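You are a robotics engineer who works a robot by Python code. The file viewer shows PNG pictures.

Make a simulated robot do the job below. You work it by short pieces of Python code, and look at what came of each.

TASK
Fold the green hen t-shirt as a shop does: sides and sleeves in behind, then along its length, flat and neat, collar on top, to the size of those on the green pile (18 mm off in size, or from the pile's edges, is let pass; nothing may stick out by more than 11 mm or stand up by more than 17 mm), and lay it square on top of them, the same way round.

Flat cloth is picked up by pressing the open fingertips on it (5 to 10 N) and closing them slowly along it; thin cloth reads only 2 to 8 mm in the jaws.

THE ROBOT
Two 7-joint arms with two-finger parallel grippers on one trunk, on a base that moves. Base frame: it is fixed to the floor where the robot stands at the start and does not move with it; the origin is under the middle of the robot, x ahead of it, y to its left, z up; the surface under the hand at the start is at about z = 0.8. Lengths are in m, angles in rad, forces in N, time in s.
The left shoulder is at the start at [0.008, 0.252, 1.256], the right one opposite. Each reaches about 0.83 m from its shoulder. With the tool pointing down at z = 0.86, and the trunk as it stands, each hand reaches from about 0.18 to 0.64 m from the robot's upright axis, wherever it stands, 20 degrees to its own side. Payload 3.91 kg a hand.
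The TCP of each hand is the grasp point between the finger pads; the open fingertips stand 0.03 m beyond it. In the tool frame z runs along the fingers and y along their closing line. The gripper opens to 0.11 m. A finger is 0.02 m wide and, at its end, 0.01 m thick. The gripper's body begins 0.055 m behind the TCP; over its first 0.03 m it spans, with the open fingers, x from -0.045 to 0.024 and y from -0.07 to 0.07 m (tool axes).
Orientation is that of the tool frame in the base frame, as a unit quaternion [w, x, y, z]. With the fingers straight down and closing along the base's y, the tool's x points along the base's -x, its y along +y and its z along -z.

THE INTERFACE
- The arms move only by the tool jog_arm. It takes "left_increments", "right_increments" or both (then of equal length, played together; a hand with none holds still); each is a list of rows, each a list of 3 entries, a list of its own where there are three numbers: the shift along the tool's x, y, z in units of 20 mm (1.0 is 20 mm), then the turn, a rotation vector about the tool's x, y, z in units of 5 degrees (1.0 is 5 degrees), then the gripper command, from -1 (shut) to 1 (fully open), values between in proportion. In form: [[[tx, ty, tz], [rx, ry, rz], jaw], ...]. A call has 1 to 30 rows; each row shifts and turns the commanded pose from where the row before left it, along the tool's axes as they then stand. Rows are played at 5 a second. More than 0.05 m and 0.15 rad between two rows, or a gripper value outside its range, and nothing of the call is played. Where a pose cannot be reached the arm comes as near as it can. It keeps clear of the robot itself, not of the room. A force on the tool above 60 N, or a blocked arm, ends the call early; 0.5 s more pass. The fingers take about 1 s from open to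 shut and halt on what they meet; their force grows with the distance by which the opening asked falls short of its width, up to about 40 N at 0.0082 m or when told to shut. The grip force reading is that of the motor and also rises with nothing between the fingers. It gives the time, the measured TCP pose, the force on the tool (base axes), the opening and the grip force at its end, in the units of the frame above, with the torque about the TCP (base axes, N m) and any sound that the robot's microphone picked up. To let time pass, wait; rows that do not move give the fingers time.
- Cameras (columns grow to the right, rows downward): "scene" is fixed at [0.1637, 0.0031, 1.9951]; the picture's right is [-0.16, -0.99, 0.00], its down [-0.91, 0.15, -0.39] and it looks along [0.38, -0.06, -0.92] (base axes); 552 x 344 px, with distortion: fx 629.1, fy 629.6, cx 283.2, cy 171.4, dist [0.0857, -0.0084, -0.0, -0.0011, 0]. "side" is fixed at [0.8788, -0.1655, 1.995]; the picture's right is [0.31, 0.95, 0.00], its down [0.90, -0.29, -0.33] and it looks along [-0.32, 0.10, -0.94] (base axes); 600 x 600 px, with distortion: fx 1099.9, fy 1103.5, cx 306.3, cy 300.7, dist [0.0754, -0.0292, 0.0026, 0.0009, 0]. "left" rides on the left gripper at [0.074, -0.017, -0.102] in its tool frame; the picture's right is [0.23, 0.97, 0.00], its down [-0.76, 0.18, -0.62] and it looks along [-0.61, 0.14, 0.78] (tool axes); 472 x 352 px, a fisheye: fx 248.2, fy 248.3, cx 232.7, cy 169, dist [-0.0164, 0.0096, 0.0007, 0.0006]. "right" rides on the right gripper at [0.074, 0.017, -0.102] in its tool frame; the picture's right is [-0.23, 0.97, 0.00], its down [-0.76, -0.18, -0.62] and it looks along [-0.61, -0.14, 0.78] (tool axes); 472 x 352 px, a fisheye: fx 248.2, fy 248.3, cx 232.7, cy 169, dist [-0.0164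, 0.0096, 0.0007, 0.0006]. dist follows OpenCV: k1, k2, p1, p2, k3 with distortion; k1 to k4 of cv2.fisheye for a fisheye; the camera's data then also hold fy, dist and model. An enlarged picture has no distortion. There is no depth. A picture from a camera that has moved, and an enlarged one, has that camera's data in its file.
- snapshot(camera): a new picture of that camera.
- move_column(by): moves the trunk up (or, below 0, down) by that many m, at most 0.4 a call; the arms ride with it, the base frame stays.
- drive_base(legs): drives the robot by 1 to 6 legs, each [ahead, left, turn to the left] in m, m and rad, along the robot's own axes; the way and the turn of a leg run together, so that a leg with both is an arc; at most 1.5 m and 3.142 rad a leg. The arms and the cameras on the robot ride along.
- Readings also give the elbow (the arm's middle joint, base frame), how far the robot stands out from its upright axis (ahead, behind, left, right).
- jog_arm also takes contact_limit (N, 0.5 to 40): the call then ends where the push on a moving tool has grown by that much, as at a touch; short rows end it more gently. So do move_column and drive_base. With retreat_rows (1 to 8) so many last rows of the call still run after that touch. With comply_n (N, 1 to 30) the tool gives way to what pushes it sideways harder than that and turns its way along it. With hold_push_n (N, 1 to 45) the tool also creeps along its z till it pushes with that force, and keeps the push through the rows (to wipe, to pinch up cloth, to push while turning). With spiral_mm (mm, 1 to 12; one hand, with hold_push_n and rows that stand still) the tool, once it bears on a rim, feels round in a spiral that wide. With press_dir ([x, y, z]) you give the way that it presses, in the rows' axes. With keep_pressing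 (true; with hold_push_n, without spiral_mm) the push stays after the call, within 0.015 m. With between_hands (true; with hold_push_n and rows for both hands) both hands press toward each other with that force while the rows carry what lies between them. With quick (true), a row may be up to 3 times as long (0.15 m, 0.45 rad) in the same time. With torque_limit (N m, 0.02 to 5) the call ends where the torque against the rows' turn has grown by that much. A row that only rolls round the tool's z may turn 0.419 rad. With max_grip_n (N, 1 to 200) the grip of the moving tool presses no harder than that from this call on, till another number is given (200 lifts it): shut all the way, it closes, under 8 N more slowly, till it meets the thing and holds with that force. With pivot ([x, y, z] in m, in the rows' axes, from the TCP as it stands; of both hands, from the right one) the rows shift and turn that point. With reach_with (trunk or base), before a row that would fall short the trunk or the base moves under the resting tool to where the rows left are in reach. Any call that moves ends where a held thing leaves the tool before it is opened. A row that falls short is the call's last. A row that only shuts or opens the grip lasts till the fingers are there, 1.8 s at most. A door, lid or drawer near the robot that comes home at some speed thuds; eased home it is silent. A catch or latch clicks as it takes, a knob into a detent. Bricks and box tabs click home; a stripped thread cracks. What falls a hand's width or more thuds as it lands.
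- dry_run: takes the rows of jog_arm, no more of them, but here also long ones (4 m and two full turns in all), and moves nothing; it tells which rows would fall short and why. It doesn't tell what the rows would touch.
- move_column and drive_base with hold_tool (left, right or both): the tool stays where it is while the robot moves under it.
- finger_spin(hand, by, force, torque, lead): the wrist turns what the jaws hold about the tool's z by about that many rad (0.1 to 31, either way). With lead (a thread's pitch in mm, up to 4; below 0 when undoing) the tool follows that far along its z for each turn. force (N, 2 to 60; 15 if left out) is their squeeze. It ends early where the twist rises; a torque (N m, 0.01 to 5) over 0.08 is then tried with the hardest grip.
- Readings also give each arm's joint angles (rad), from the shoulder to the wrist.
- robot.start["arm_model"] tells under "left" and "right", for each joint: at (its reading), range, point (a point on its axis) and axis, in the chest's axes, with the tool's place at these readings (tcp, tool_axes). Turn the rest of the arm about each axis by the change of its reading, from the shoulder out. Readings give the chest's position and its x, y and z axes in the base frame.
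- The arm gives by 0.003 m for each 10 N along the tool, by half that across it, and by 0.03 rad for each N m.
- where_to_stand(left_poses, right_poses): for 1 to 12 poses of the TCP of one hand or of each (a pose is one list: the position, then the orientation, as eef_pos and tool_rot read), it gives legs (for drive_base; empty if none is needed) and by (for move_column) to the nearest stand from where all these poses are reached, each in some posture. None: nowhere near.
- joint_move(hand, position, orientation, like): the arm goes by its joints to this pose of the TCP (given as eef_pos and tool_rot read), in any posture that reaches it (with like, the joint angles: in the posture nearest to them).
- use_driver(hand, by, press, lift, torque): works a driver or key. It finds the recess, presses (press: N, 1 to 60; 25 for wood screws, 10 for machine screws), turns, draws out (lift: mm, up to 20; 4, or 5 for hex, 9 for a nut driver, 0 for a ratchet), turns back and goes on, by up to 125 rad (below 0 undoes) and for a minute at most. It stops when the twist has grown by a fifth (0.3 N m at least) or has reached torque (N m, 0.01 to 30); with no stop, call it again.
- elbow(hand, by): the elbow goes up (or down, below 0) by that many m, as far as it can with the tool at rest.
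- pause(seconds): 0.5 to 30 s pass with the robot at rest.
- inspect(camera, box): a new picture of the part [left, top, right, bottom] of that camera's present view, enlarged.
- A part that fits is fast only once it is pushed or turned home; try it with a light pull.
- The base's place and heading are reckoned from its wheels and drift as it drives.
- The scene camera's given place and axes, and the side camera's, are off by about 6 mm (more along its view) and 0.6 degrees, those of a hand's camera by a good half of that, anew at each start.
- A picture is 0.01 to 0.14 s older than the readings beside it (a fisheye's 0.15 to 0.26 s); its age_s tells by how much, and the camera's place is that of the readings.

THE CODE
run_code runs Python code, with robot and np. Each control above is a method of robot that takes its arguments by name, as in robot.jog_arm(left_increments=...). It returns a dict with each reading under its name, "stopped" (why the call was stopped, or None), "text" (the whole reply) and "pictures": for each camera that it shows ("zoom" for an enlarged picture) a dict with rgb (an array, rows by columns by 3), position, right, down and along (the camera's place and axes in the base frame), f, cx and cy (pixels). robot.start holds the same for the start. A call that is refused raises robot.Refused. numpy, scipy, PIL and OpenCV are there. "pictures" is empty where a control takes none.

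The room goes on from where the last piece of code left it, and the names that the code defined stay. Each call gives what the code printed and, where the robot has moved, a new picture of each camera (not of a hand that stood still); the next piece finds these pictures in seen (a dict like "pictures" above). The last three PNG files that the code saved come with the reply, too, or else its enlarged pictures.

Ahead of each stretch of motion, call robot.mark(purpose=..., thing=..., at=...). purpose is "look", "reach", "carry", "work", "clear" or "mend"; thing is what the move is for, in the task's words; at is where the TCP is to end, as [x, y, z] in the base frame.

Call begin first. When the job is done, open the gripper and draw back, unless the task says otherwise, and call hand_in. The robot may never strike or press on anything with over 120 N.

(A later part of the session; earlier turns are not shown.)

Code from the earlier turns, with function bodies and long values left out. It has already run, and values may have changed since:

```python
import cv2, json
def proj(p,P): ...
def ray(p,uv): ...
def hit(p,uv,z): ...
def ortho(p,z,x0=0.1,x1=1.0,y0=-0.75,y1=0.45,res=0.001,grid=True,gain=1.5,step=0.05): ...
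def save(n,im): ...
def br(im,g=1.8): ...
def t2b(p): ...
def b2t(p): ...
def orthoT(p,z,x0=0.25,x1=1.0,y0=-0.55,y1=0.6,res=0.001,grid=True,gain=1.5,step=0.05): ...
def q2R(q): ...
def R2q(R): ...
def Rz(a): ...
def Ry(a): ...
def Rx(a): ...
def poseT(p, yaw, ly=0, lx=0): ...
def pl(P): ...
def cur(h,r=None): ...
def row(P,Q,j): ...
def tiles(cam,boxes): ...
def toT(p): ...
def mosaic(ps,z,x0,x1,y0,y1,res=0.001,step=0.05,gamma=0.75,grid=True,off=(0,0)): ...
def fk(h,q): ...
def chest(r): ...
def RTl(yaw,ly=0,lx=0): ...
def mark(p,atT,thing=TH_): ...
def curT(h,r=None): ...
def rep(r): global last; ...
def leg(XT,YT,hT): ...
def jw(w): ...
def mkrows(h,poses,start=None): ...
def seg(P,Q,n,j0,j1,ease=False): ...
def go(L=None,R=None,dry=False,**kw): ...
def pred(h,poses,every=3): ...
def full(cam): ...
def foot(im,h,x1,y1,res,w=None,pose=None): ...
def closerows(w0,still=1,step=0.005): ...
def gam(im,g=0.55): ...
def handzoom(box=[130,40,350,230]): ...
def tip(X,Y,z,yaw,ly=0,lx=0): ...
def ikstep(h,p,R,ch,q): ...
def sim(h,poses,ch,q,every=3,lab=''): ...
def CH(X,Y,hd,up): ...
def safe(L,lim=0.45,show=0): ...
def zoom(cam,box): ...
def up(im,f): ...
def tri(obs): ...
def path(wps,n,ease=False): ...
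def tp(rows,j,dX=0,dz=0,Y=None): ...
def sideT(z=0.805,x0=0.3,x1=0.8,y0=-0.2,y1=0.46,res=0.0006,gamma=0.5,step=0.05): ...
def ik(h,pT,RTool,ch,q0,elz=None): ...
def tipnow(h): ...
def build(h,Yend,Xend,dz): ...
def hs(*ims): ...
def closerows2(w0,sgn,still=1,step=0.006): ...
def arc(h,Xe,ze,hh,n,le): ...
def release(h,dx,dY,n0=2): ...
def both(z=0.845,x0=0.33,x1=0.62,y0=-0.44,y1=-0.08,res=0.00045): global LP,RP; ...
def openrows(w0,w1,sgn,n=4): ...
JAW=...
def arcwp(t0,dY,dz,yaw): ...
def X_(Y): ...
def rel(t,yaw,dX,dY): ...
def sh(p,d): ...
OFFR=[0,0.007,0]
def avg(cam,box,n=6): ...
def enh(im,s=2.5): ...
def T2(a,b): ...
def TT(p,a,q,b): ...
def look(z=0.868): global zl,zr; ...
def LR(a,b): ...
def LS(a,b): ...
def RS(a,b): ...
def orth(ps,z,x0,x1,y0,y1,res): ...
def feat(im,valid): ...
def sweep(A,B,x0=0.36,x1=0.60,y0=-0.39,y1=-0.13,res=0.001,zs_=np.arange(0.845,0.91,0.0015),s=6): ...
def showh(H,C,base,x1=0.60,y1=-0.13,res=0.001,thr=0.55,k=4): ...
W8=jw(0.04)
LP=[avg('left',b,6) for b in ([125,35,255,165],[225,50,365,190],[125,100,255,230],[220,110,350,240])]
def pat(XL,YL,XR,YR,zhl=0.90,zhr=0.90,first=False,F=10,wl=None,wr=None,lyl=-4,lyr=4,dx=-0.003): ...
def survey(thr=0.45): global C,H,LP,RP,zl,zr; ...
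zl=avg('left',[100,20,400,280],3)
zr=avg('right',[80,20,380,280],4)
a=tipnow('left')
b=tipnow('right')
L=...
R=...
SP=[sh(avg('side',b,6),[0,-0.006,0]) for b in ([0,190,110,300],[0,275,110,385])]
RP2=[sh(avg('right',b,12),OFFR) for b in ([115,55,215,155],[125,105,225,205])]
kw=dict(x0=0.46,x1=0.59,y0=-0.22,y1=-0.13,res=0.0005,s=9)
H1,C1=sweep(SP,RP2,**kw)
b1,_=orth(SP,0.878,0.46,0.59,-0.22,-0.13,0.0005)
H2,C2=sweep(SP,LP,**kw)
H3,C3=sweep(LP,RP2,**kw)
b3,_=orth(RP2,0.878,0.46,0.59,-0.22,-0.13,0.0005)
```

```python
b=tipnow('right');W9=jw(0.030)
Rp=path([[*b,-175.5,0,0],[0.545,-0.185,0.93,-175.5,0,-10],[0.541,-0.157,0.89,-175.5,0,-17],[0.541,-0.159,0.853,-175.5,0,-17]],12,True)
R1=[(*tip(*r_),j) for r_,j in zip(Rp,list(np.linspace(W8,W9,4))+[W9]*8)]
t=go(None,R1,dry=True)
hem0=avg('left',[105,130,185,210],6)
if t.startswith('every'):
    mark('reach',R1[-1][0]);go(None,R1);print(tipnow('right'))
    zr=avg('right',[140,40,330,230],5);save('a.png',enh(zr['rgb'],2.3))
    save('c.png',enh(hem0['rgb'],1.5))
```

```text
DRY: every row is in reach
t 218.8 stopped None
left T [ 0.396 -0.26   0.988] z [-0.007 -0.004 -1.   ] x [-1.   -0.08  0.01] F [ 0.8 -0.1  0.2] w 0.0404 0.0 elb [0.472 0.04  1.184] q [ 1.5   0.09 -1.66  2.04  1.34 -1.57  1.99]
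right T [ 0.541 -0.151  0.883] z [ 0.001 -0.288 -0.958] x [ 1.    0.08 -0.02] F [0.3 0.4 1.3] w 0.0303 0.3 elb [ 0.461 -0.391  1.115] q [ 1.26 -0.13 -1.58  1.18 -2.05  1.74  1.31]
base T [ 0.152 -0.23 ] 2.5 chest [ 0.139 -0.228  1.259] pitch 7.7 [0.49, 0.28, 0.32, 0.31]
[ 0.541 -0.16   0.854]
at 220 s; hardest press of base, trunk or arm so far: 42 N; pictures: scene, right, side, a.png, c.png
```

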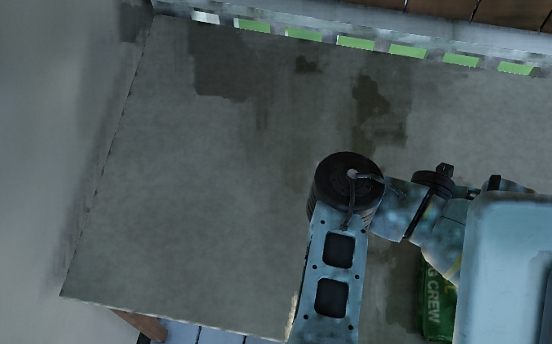

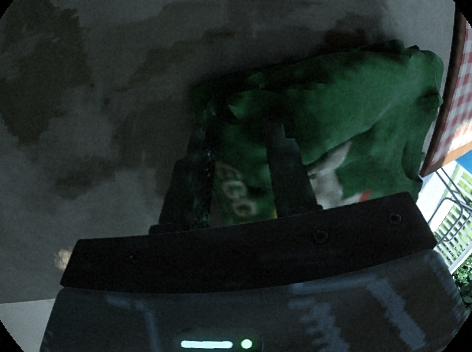

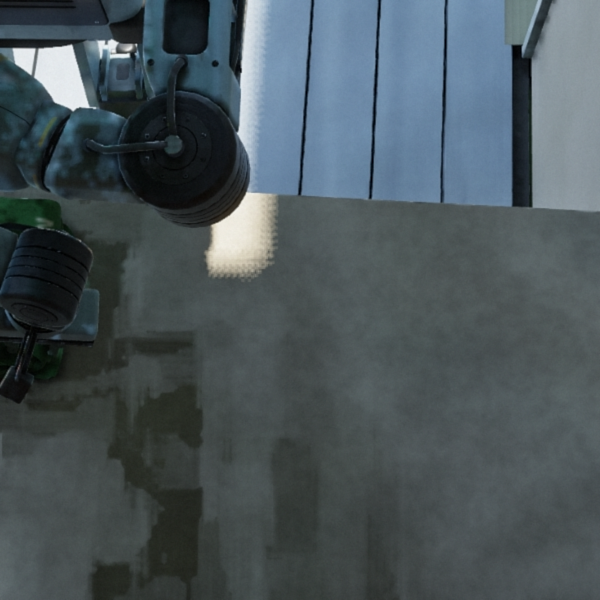

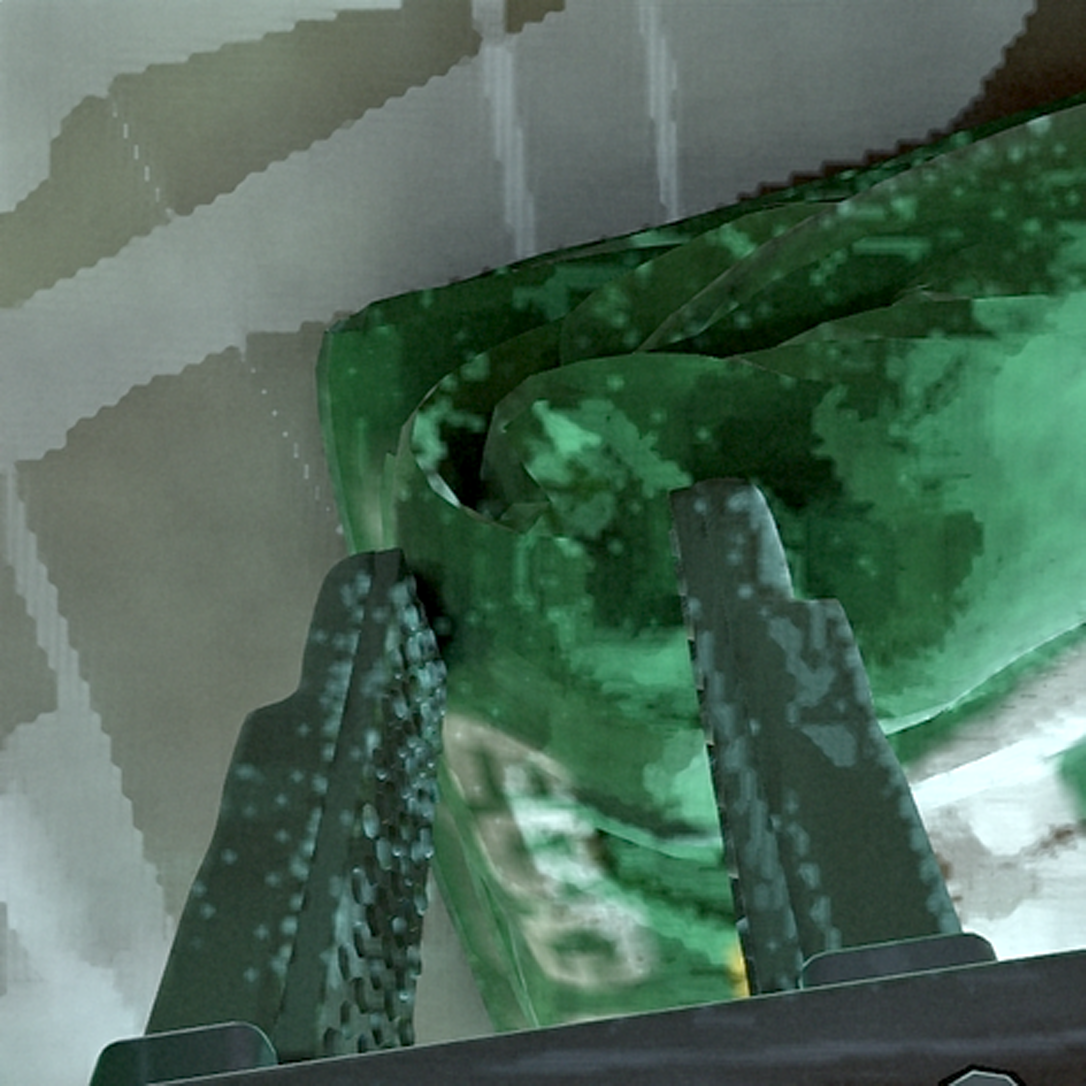

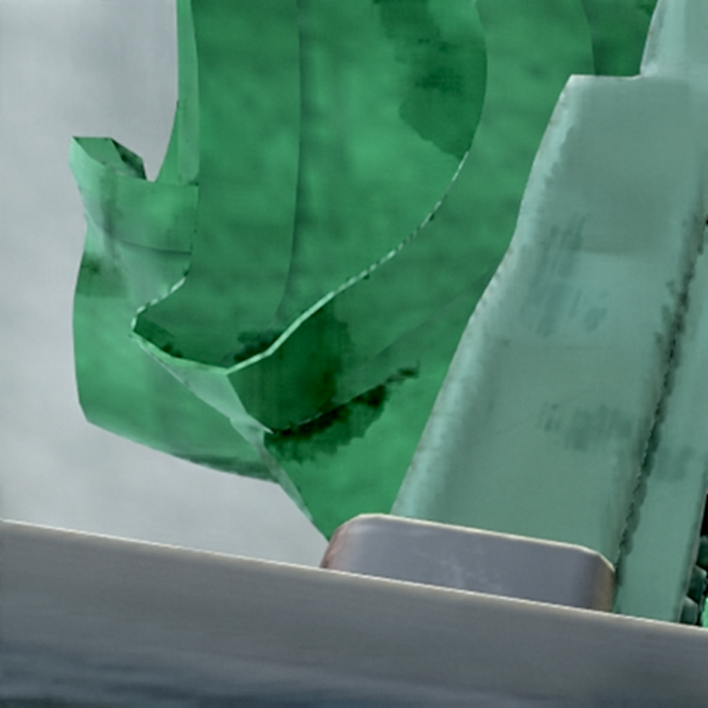

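```python
mark('reach',curT('right')[0]+np.array([0,-0.012,0.002]))
r=robot.jog_arm(right_increments=closerows2(0.030,+1,still=2)+[[[0,0,0],[0,0,0],-1]]*2,hold_push_n=4)
JAW['right']=-1;rep(r);print(tipnow('right'))
zr=avg('right',[140,40,330,230],5);save('a.png',enh(zr['rgb'],2.3))
hem1=avg('left',[105,130,185,210],6);save('c.png',hs(enh(hem0['rgb'],1.5),enh(hem1['rgb'],1.5)))
```

```text
t 222.9 stopped None
left T [ 0.396 -0.26   0.988] z [-0.007 -0.004 -1.   ] x [-1.   -0.08  0.01] F [ 0.5 -0.   0. ] w 0.0404 0.0 elb [0.472 0.04  1.184] q [ 1.5   0.09 -1.66  2.04  1.34 -1.57  1.99]
right T [ 0.542 -0.165  0.882] z [ 0.002 -0.288 -0.958] x [ 1.    0.08 -0.02] F [0.2 1.2 1.9] w 0.0046 32.3 elb [ 0.464 -0.405  1.114] q [ 1.26 -0.09 -1.59  1.23 -2.05  1.74  1.32]
base T [ 0.152 -0.23 ] 2.5 chest [ 0.139 -0.228  1.259] pitch 7.7 [0.49, 0.28, 0.32, 0.31]
[ 0.542 -0.173  0.854]
at 223 s; hardest press of base, trunk or arm so far: 42 N; pictures: scene, right, side, a.png, c.png
```

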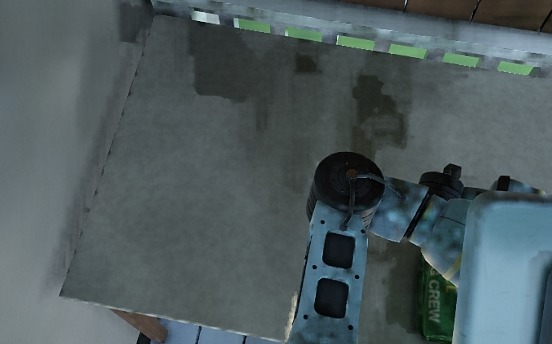

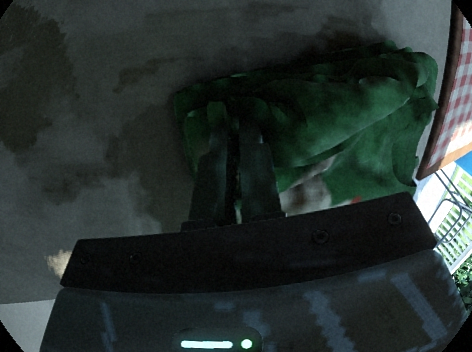

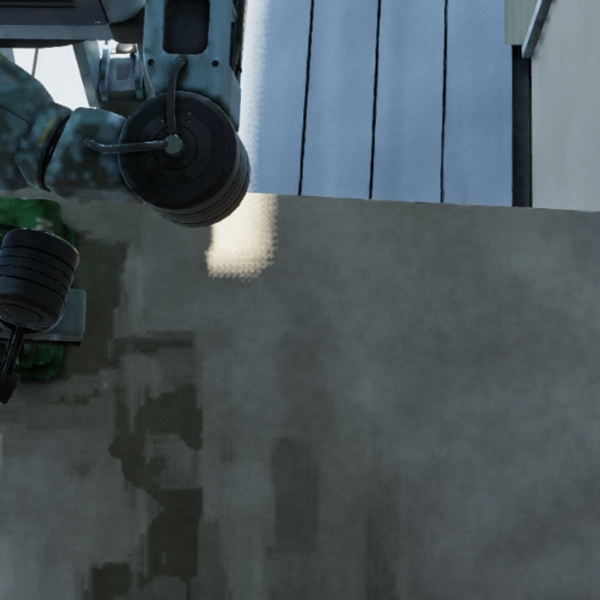

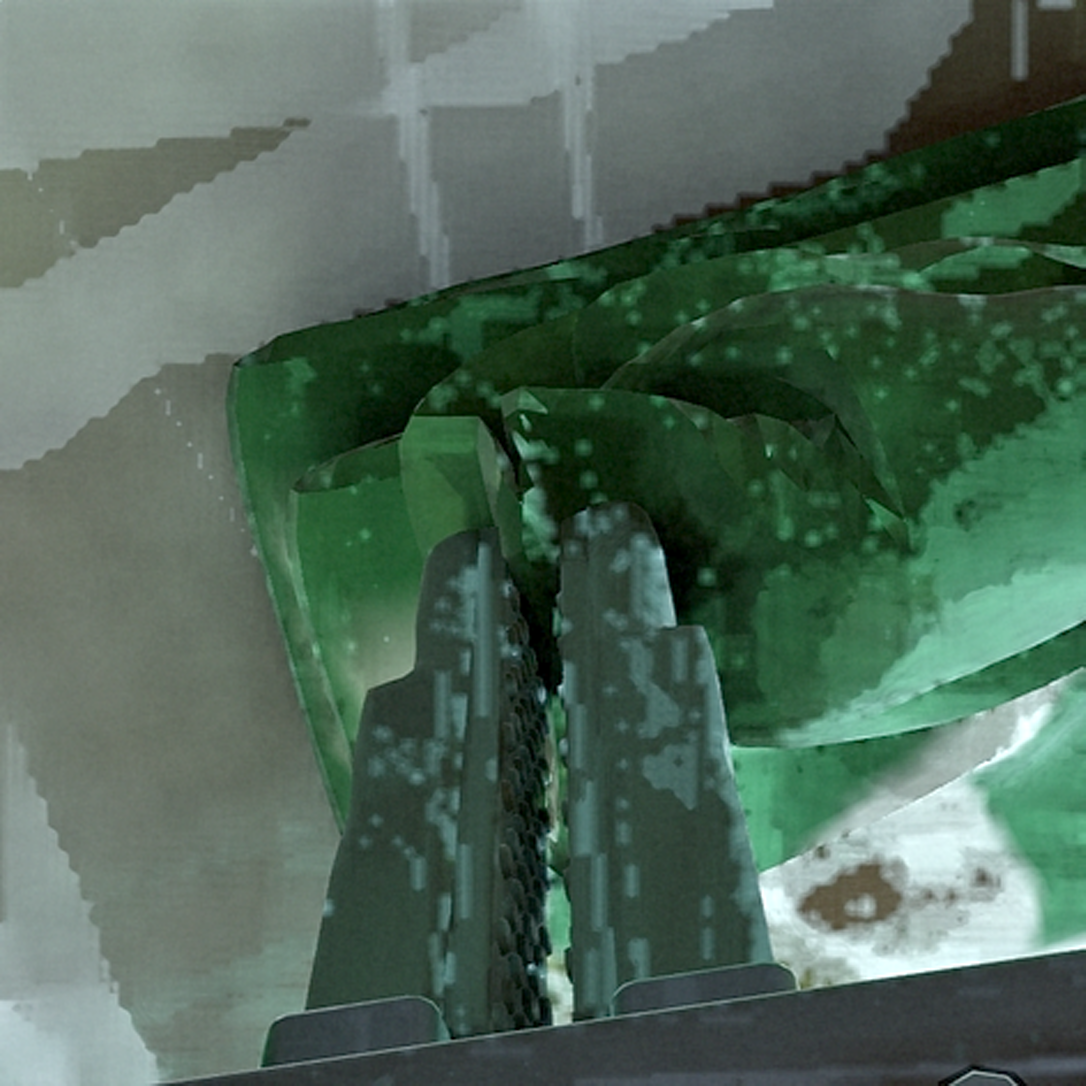

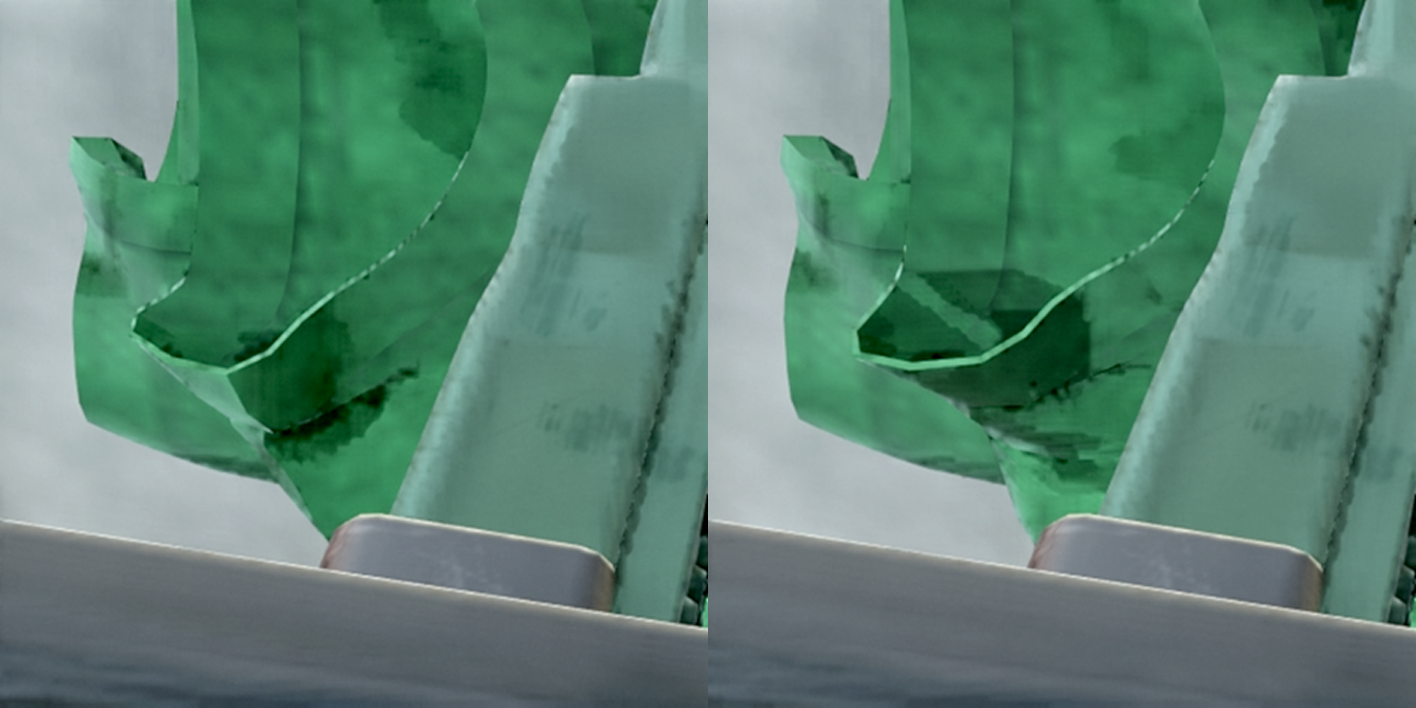

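```python
b=tipnow('right')
R1=tp(path([[*b,-175.5,0,-17],[b[0],b[1]+0.004,b[2]+0.003,-175.5,0,-17],[b[0]-0.002,b[1]+0.021,b[2]+0.003,-175.5,0,-17]],7,True),-1)
mark('work',R1[-1][0]);go(None,R1);print(tipnow('right'))
zr=avg('right',[140,20,450,290],4);save('a.png',enh(zr['rgb'],2.3))
def hemview():
    h=avg('left',[105,130,185,210],6)
    save('c.png',hs(mosaic([hem0],0.853,0.48,0.60,-0.40,-0.30,0.0002,0.01),mosaic([h],0.853,0.48,0.60,-0.40,-0.30,0.0002,0.01)))
hemview()
```

```text
t 224.8 stopped None
left T [ 0.396 -0.26   0.988] z [-0.007 -0.004 -1.   ] x [-1.   -0.08  0.01] F [ 0.6 -0.3  0.1] w 0.0404 0.1 elb [0.472 0.04  1.184] q [ 1.5   0.09 -1.66  2.04  1.34 -1.57  1.99]
right T [ 0.54  -0.145  0.885] z [-0.006 -0.292 -0.957] x [ 1.    0.08 -0.03] F [ 0.2 -0.6  0.5] w 0.0046 32.1 elb [ 0.458 -0.382  1.117] q [ 1.27 -0.16 -1.58  1.15 -2.05  1.74  1.31]
base T [ 0.152 -0.23 ] 2.5 chest [ 0.139 -0.228  1.259] pitch 7.7 [0.49, 0.28, 0.32, 0.32]
[ 0.54  -0.153  0.857]
at 225 s; hardest press of base, trunk or arm so far: 42 N; pictures: scene, right, side, a.png, c.png
```

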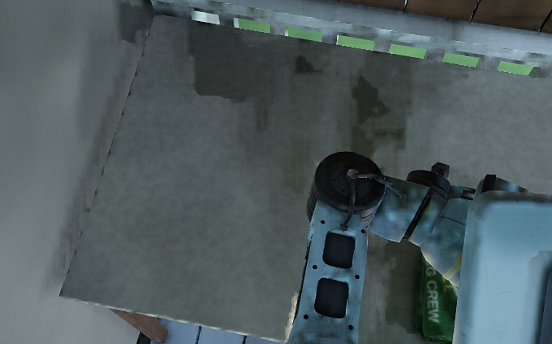

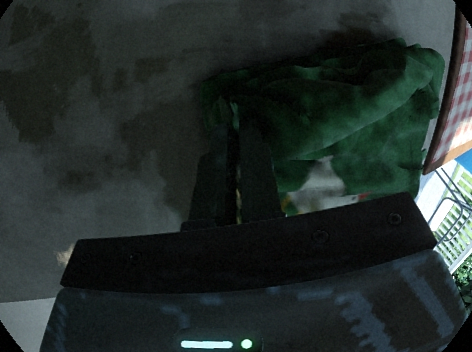

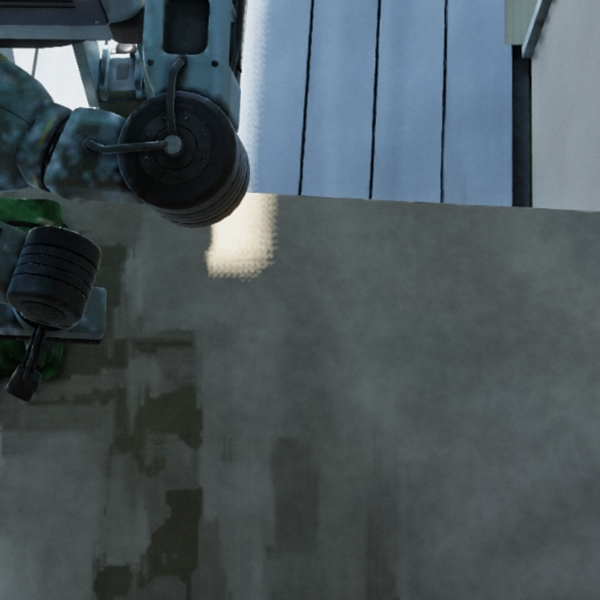

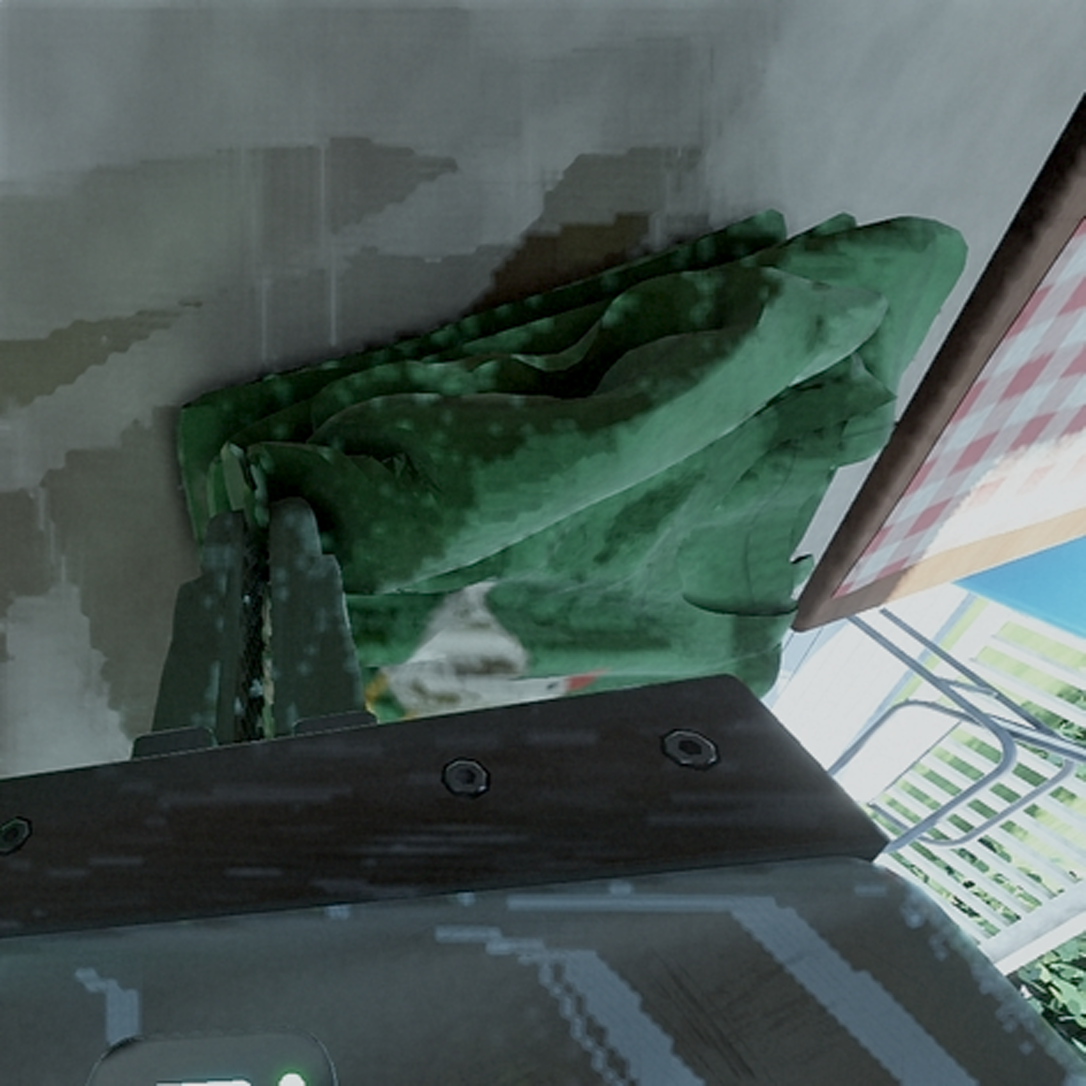

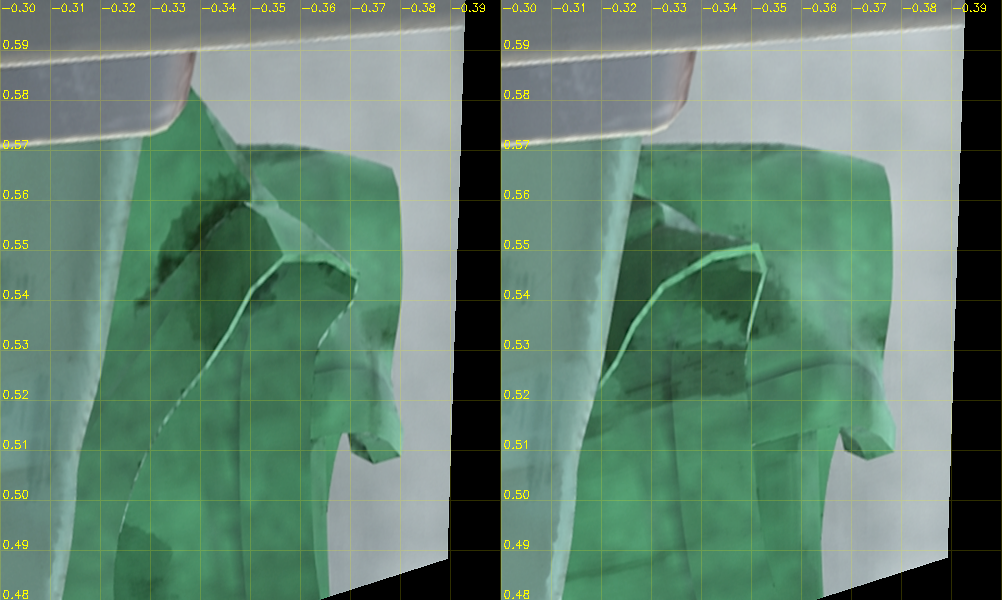

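```python
b=tipnow('right')
R1=tp(path([[*b,-175.5,0,-17],[b[0]-0.0005,b[1]+0.008,b[2]-0.001,-175.5,0,-17],[b[0]-0.001,b[1]+0.016,b[2]-0.002,-175.5,0,-17]],5,True),-1)
mark('work',R1[-1][0]);go(None,R1);print(tipnow('right'))
zr=avg('right',[140,20,450,290],4);save('a.png',enh(zr['rgb'],2.3))
hemview()
zl=avg('left',[100,20,380,280],3);save('b.png',enh(zl['rgb'],2))
```

```text
t 226.6 stopped None
left T [ 0.396 -0.26   0.988] z [-0.007 -0.004 -1.   ] x [-1.   -0.08  0.01] F [ 0.5 -0.2  0. ] w 0.0404 0.0 elb [0.472 0.04  1.184] q [ 1.5   0.09 -1.66  2.04  1.34 -1.57  1.99]
right T [ 0.538 -0.128  0.883] z [ 0.003 -0.295 -0.955] x [ 1.    0.07 -0.02] F [ 0.5 -1.   0.6] w 0.0046 32.3 elb [ 0.458 -0.363  1.132] q [ 1.32 -0.22 -1.67  1.08 -1.96  1.68  1.32]
base T [ 0.152 -0.23 ] 2.5 chest [ 0.139 -0.228  1.26 ] pitch 7.7 [0.49, 0.28, 0.32, 0.32]
[ 0.538 -0.137  0.855]
at 227 s; hardest press of base, trunk or arm so far: 42 N; pictures: scene, right, side, a.png, c.png, b.png
```

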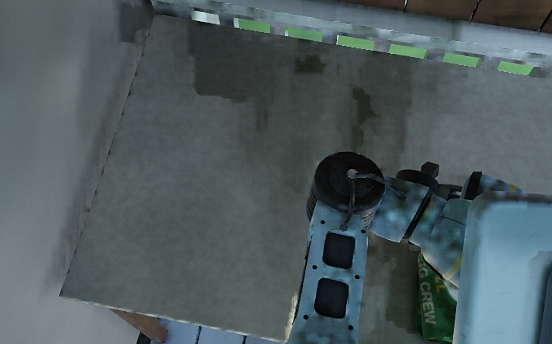

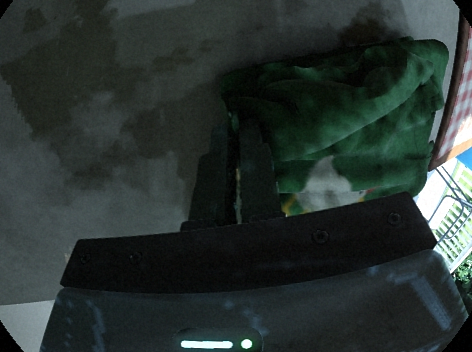

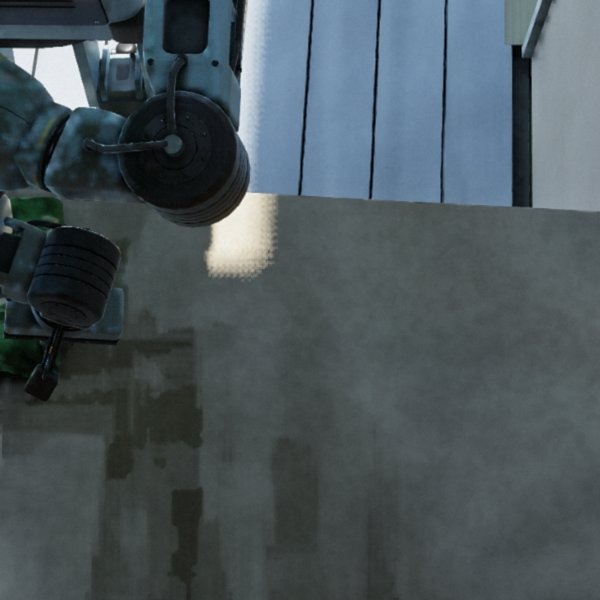

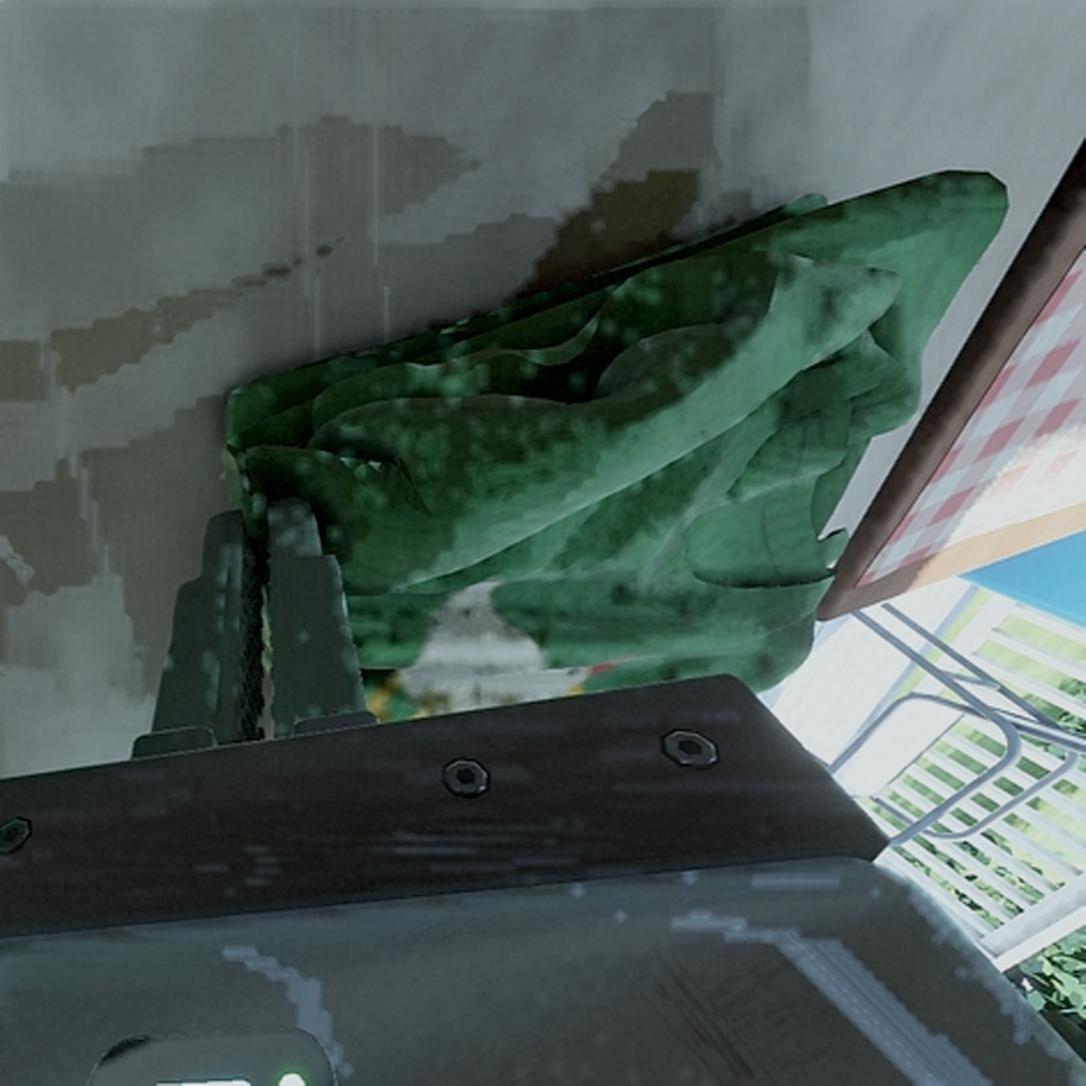

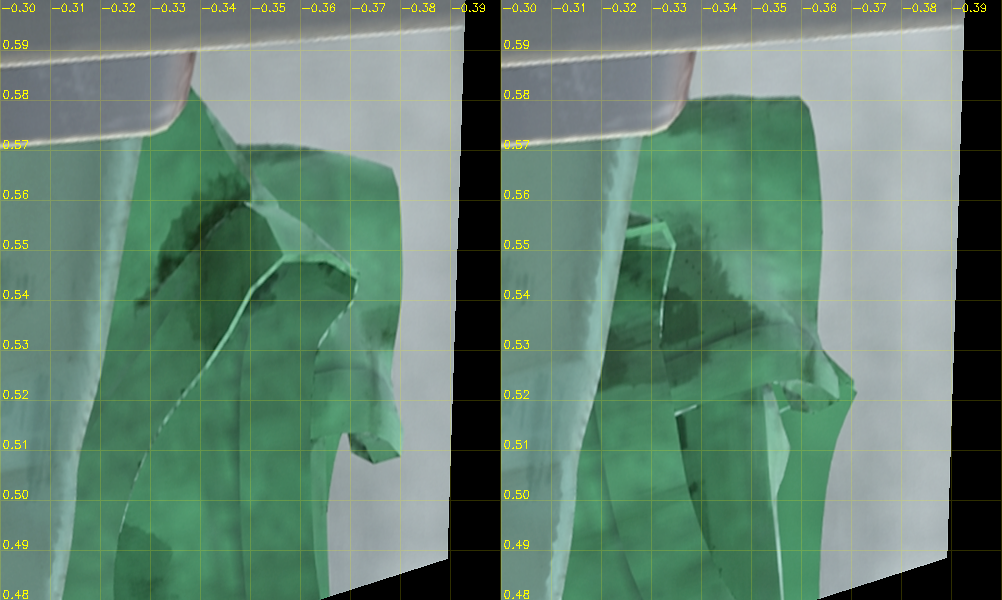

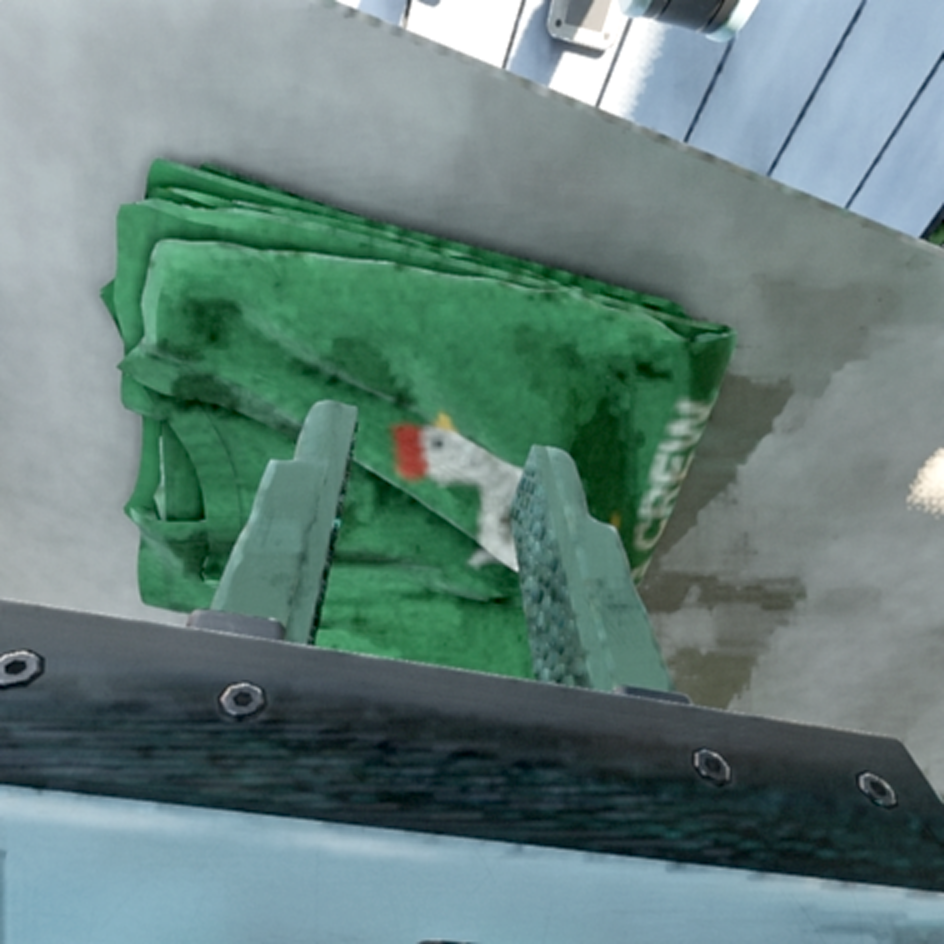

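```python
b=tipnow('right');W5=jw(0.036)
ws=[0.014,0.02,0.026,0.026]
R=[(*tip(b[0],b[1]+(w-0.0046)/2*0.95,b[2]-0.002*(w-0.0046)/0.02,-175.5,0,-17),jw(w)) for w in ws]
Rp=path([[b[0],b[1]+0.010,b[2]-0.002,-175.5,0,-17],[b[0],b[1]+0.016,0.89,-175.5,0,-14],[0.543,-0.16,0.935,-175.5,0,-6],[0.555,-0.25,0.945,-175.5,0,2],[0.562,-0.30,0.94,-175.5,0,5]],15,True)
R+=[(*tip(*r_),j) for r_,j in zip(Rp,[jw(0.026)]*6+list(np.linspace(jw(0.03),W5,3))+[W5]*6)]
a=tipnow('left')
L=[(*curT('left'),W8)]*9+tp(path([[*a,4.5,0,0],[0.398,-0.29,0.956,4.5,0,1],[0.402,-0.325,0.945,4.5,0,3]],10,True),W5)
t=go(L,R,dry=True)
if t.startswith('every'):
    mark('reach',R[-1][0]);go(L,R);print(tipnow('left'),tipnow('right'))
    zl=avg('left',[130,20,400,280],4);zr=avg('right',[70,20,340,280],6)
    save('a.png',hs(enh(zl['rgb'],2),enh(zr['rgb'],2)))
    save('b.png',sideT(z=0.86,x0=0.32,x1=0.62,y0=-0.2,y1=0.0,res=0.0004,step=0.02))
    save('c.png',both(z=0.865))
```

```text
DRY: right hand would fall short: row 6, 7, 8, 9 (row 6: the arm would meet the other arm; short by 0.009 m and 0.017 rad; another posture of the arm reaches the last pose; with reach_with the robot looks for a place from which the rows are in reach)
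at 227 s; hardest press of base, trunk or arm so far: 42 N; pictures: scene, side
```

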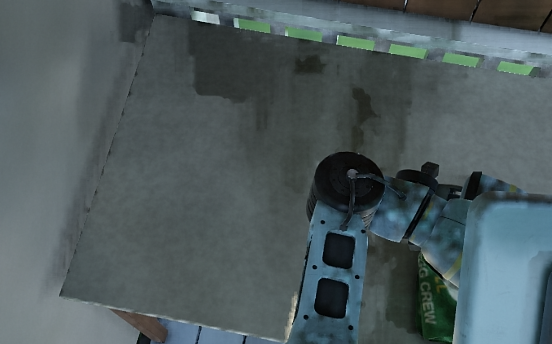

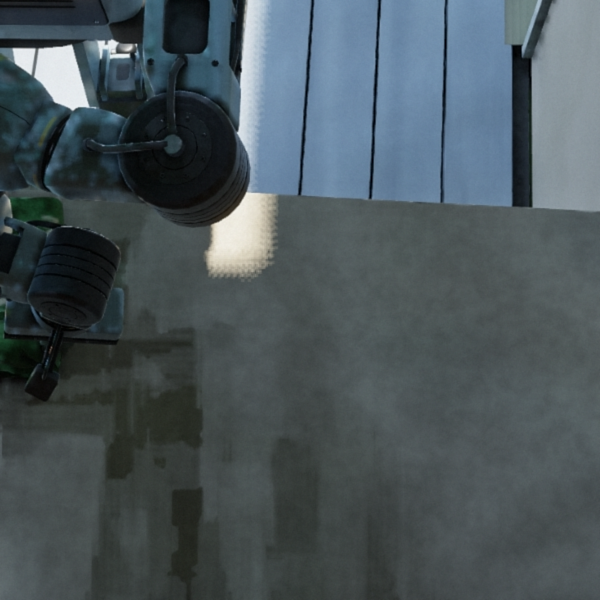

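```python
b=tipnow('right')
R=[(*tip(b[0],b[1]+(w-0.0046)/2*0.95,b[2]-0.002*(w-0.0046)/0.02,-175.5,0,-17+4*(w-0.0046)/0.02),jw(w)) for w in ws]
Rp=path([[b[0],b[1]+0.010,b[2]-0.002,-175.5,0,-13],[b[0]+0.002,b[1]+0.012,0.89,-175.5,2,-6],[0.545,-0.16,0.935,-175.5,2,0],[0.555,-0.25,0.945,-175.5,0,3],[0.562,-0.30,0.94,-175.5,0,5]],15,True)
R+=[(*tip(*r_),j) for r_,j in zip(Rp,[jw(0.026)]*6+list(np.linspace(jw(0.03),W5,3))+[W5]*6)]
a=tipnow('left')
L=[(*curT('left'),W8)]*4+tp(path([[*a,4.5,0,0],[0.39,-0.29,0.956,4.5,0,1],[0.402,-0.325,0.945,4.5,0,3]],15,True),W5)
t=go(L,R,dry=True)
if t.startswith('every'):
    mark('reach',R[-1][0]);go(L,R);print(tipnow('left'),tipnow('right'))
    zl=avg('left',[130,20,400,280],4);zr=avg('right',[70,20,340,280],6)
    save('a.png',hs(enh(zl['rgb'],2),enh(zr['rgb'],2)))
    save('b.png',sideT(z=0.86,x0=0.32,x1=0.62,y0=-0.2,y1=0.0,res=0.0004,step=0.02))
    save('c.png',both(z=0.865))
```

```text
DRY: every row is in reach
t 230.8 stopped None
left T [ 0.402 -0.327  0.974] z [ 0.002  0.054 -0.999] x [-1.   -0.08 -0.01] F [ 0.5 -0.2  0. ] w 0.0364 0.1 elb [ 0.466 -0.035  1.179] q [ 1.48 -0.14 -1.68  1.77  1.35 -1.6   1.95]
right T [ 0.562 -0.302  0.97 ] z [ 0.002  0.089 -0.996] x [1.   0.08 0.01] F [ 0.6 -0.2 -0.3] w 0.0357 0.0 elb [ 0.461 -0.61   1.157] q [ 1.36  0.54 -1.44  1.85 -1.85  1.52  1.25]
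base T [ 0.152 -0.23 ] 2.5 chest [ 0.138 -0.228  1.26 ] pitch 7.6 [0.5, 0.28, 0.31, 0.46]
[ 0.402 -0.326  0.944] [ 0.562 -0.299  0.94 ]
at 231 s; hardest press of base, trunk or arm so far: 42 N; pictures: scene, right, left, side, a.png, b.png, c.png
```

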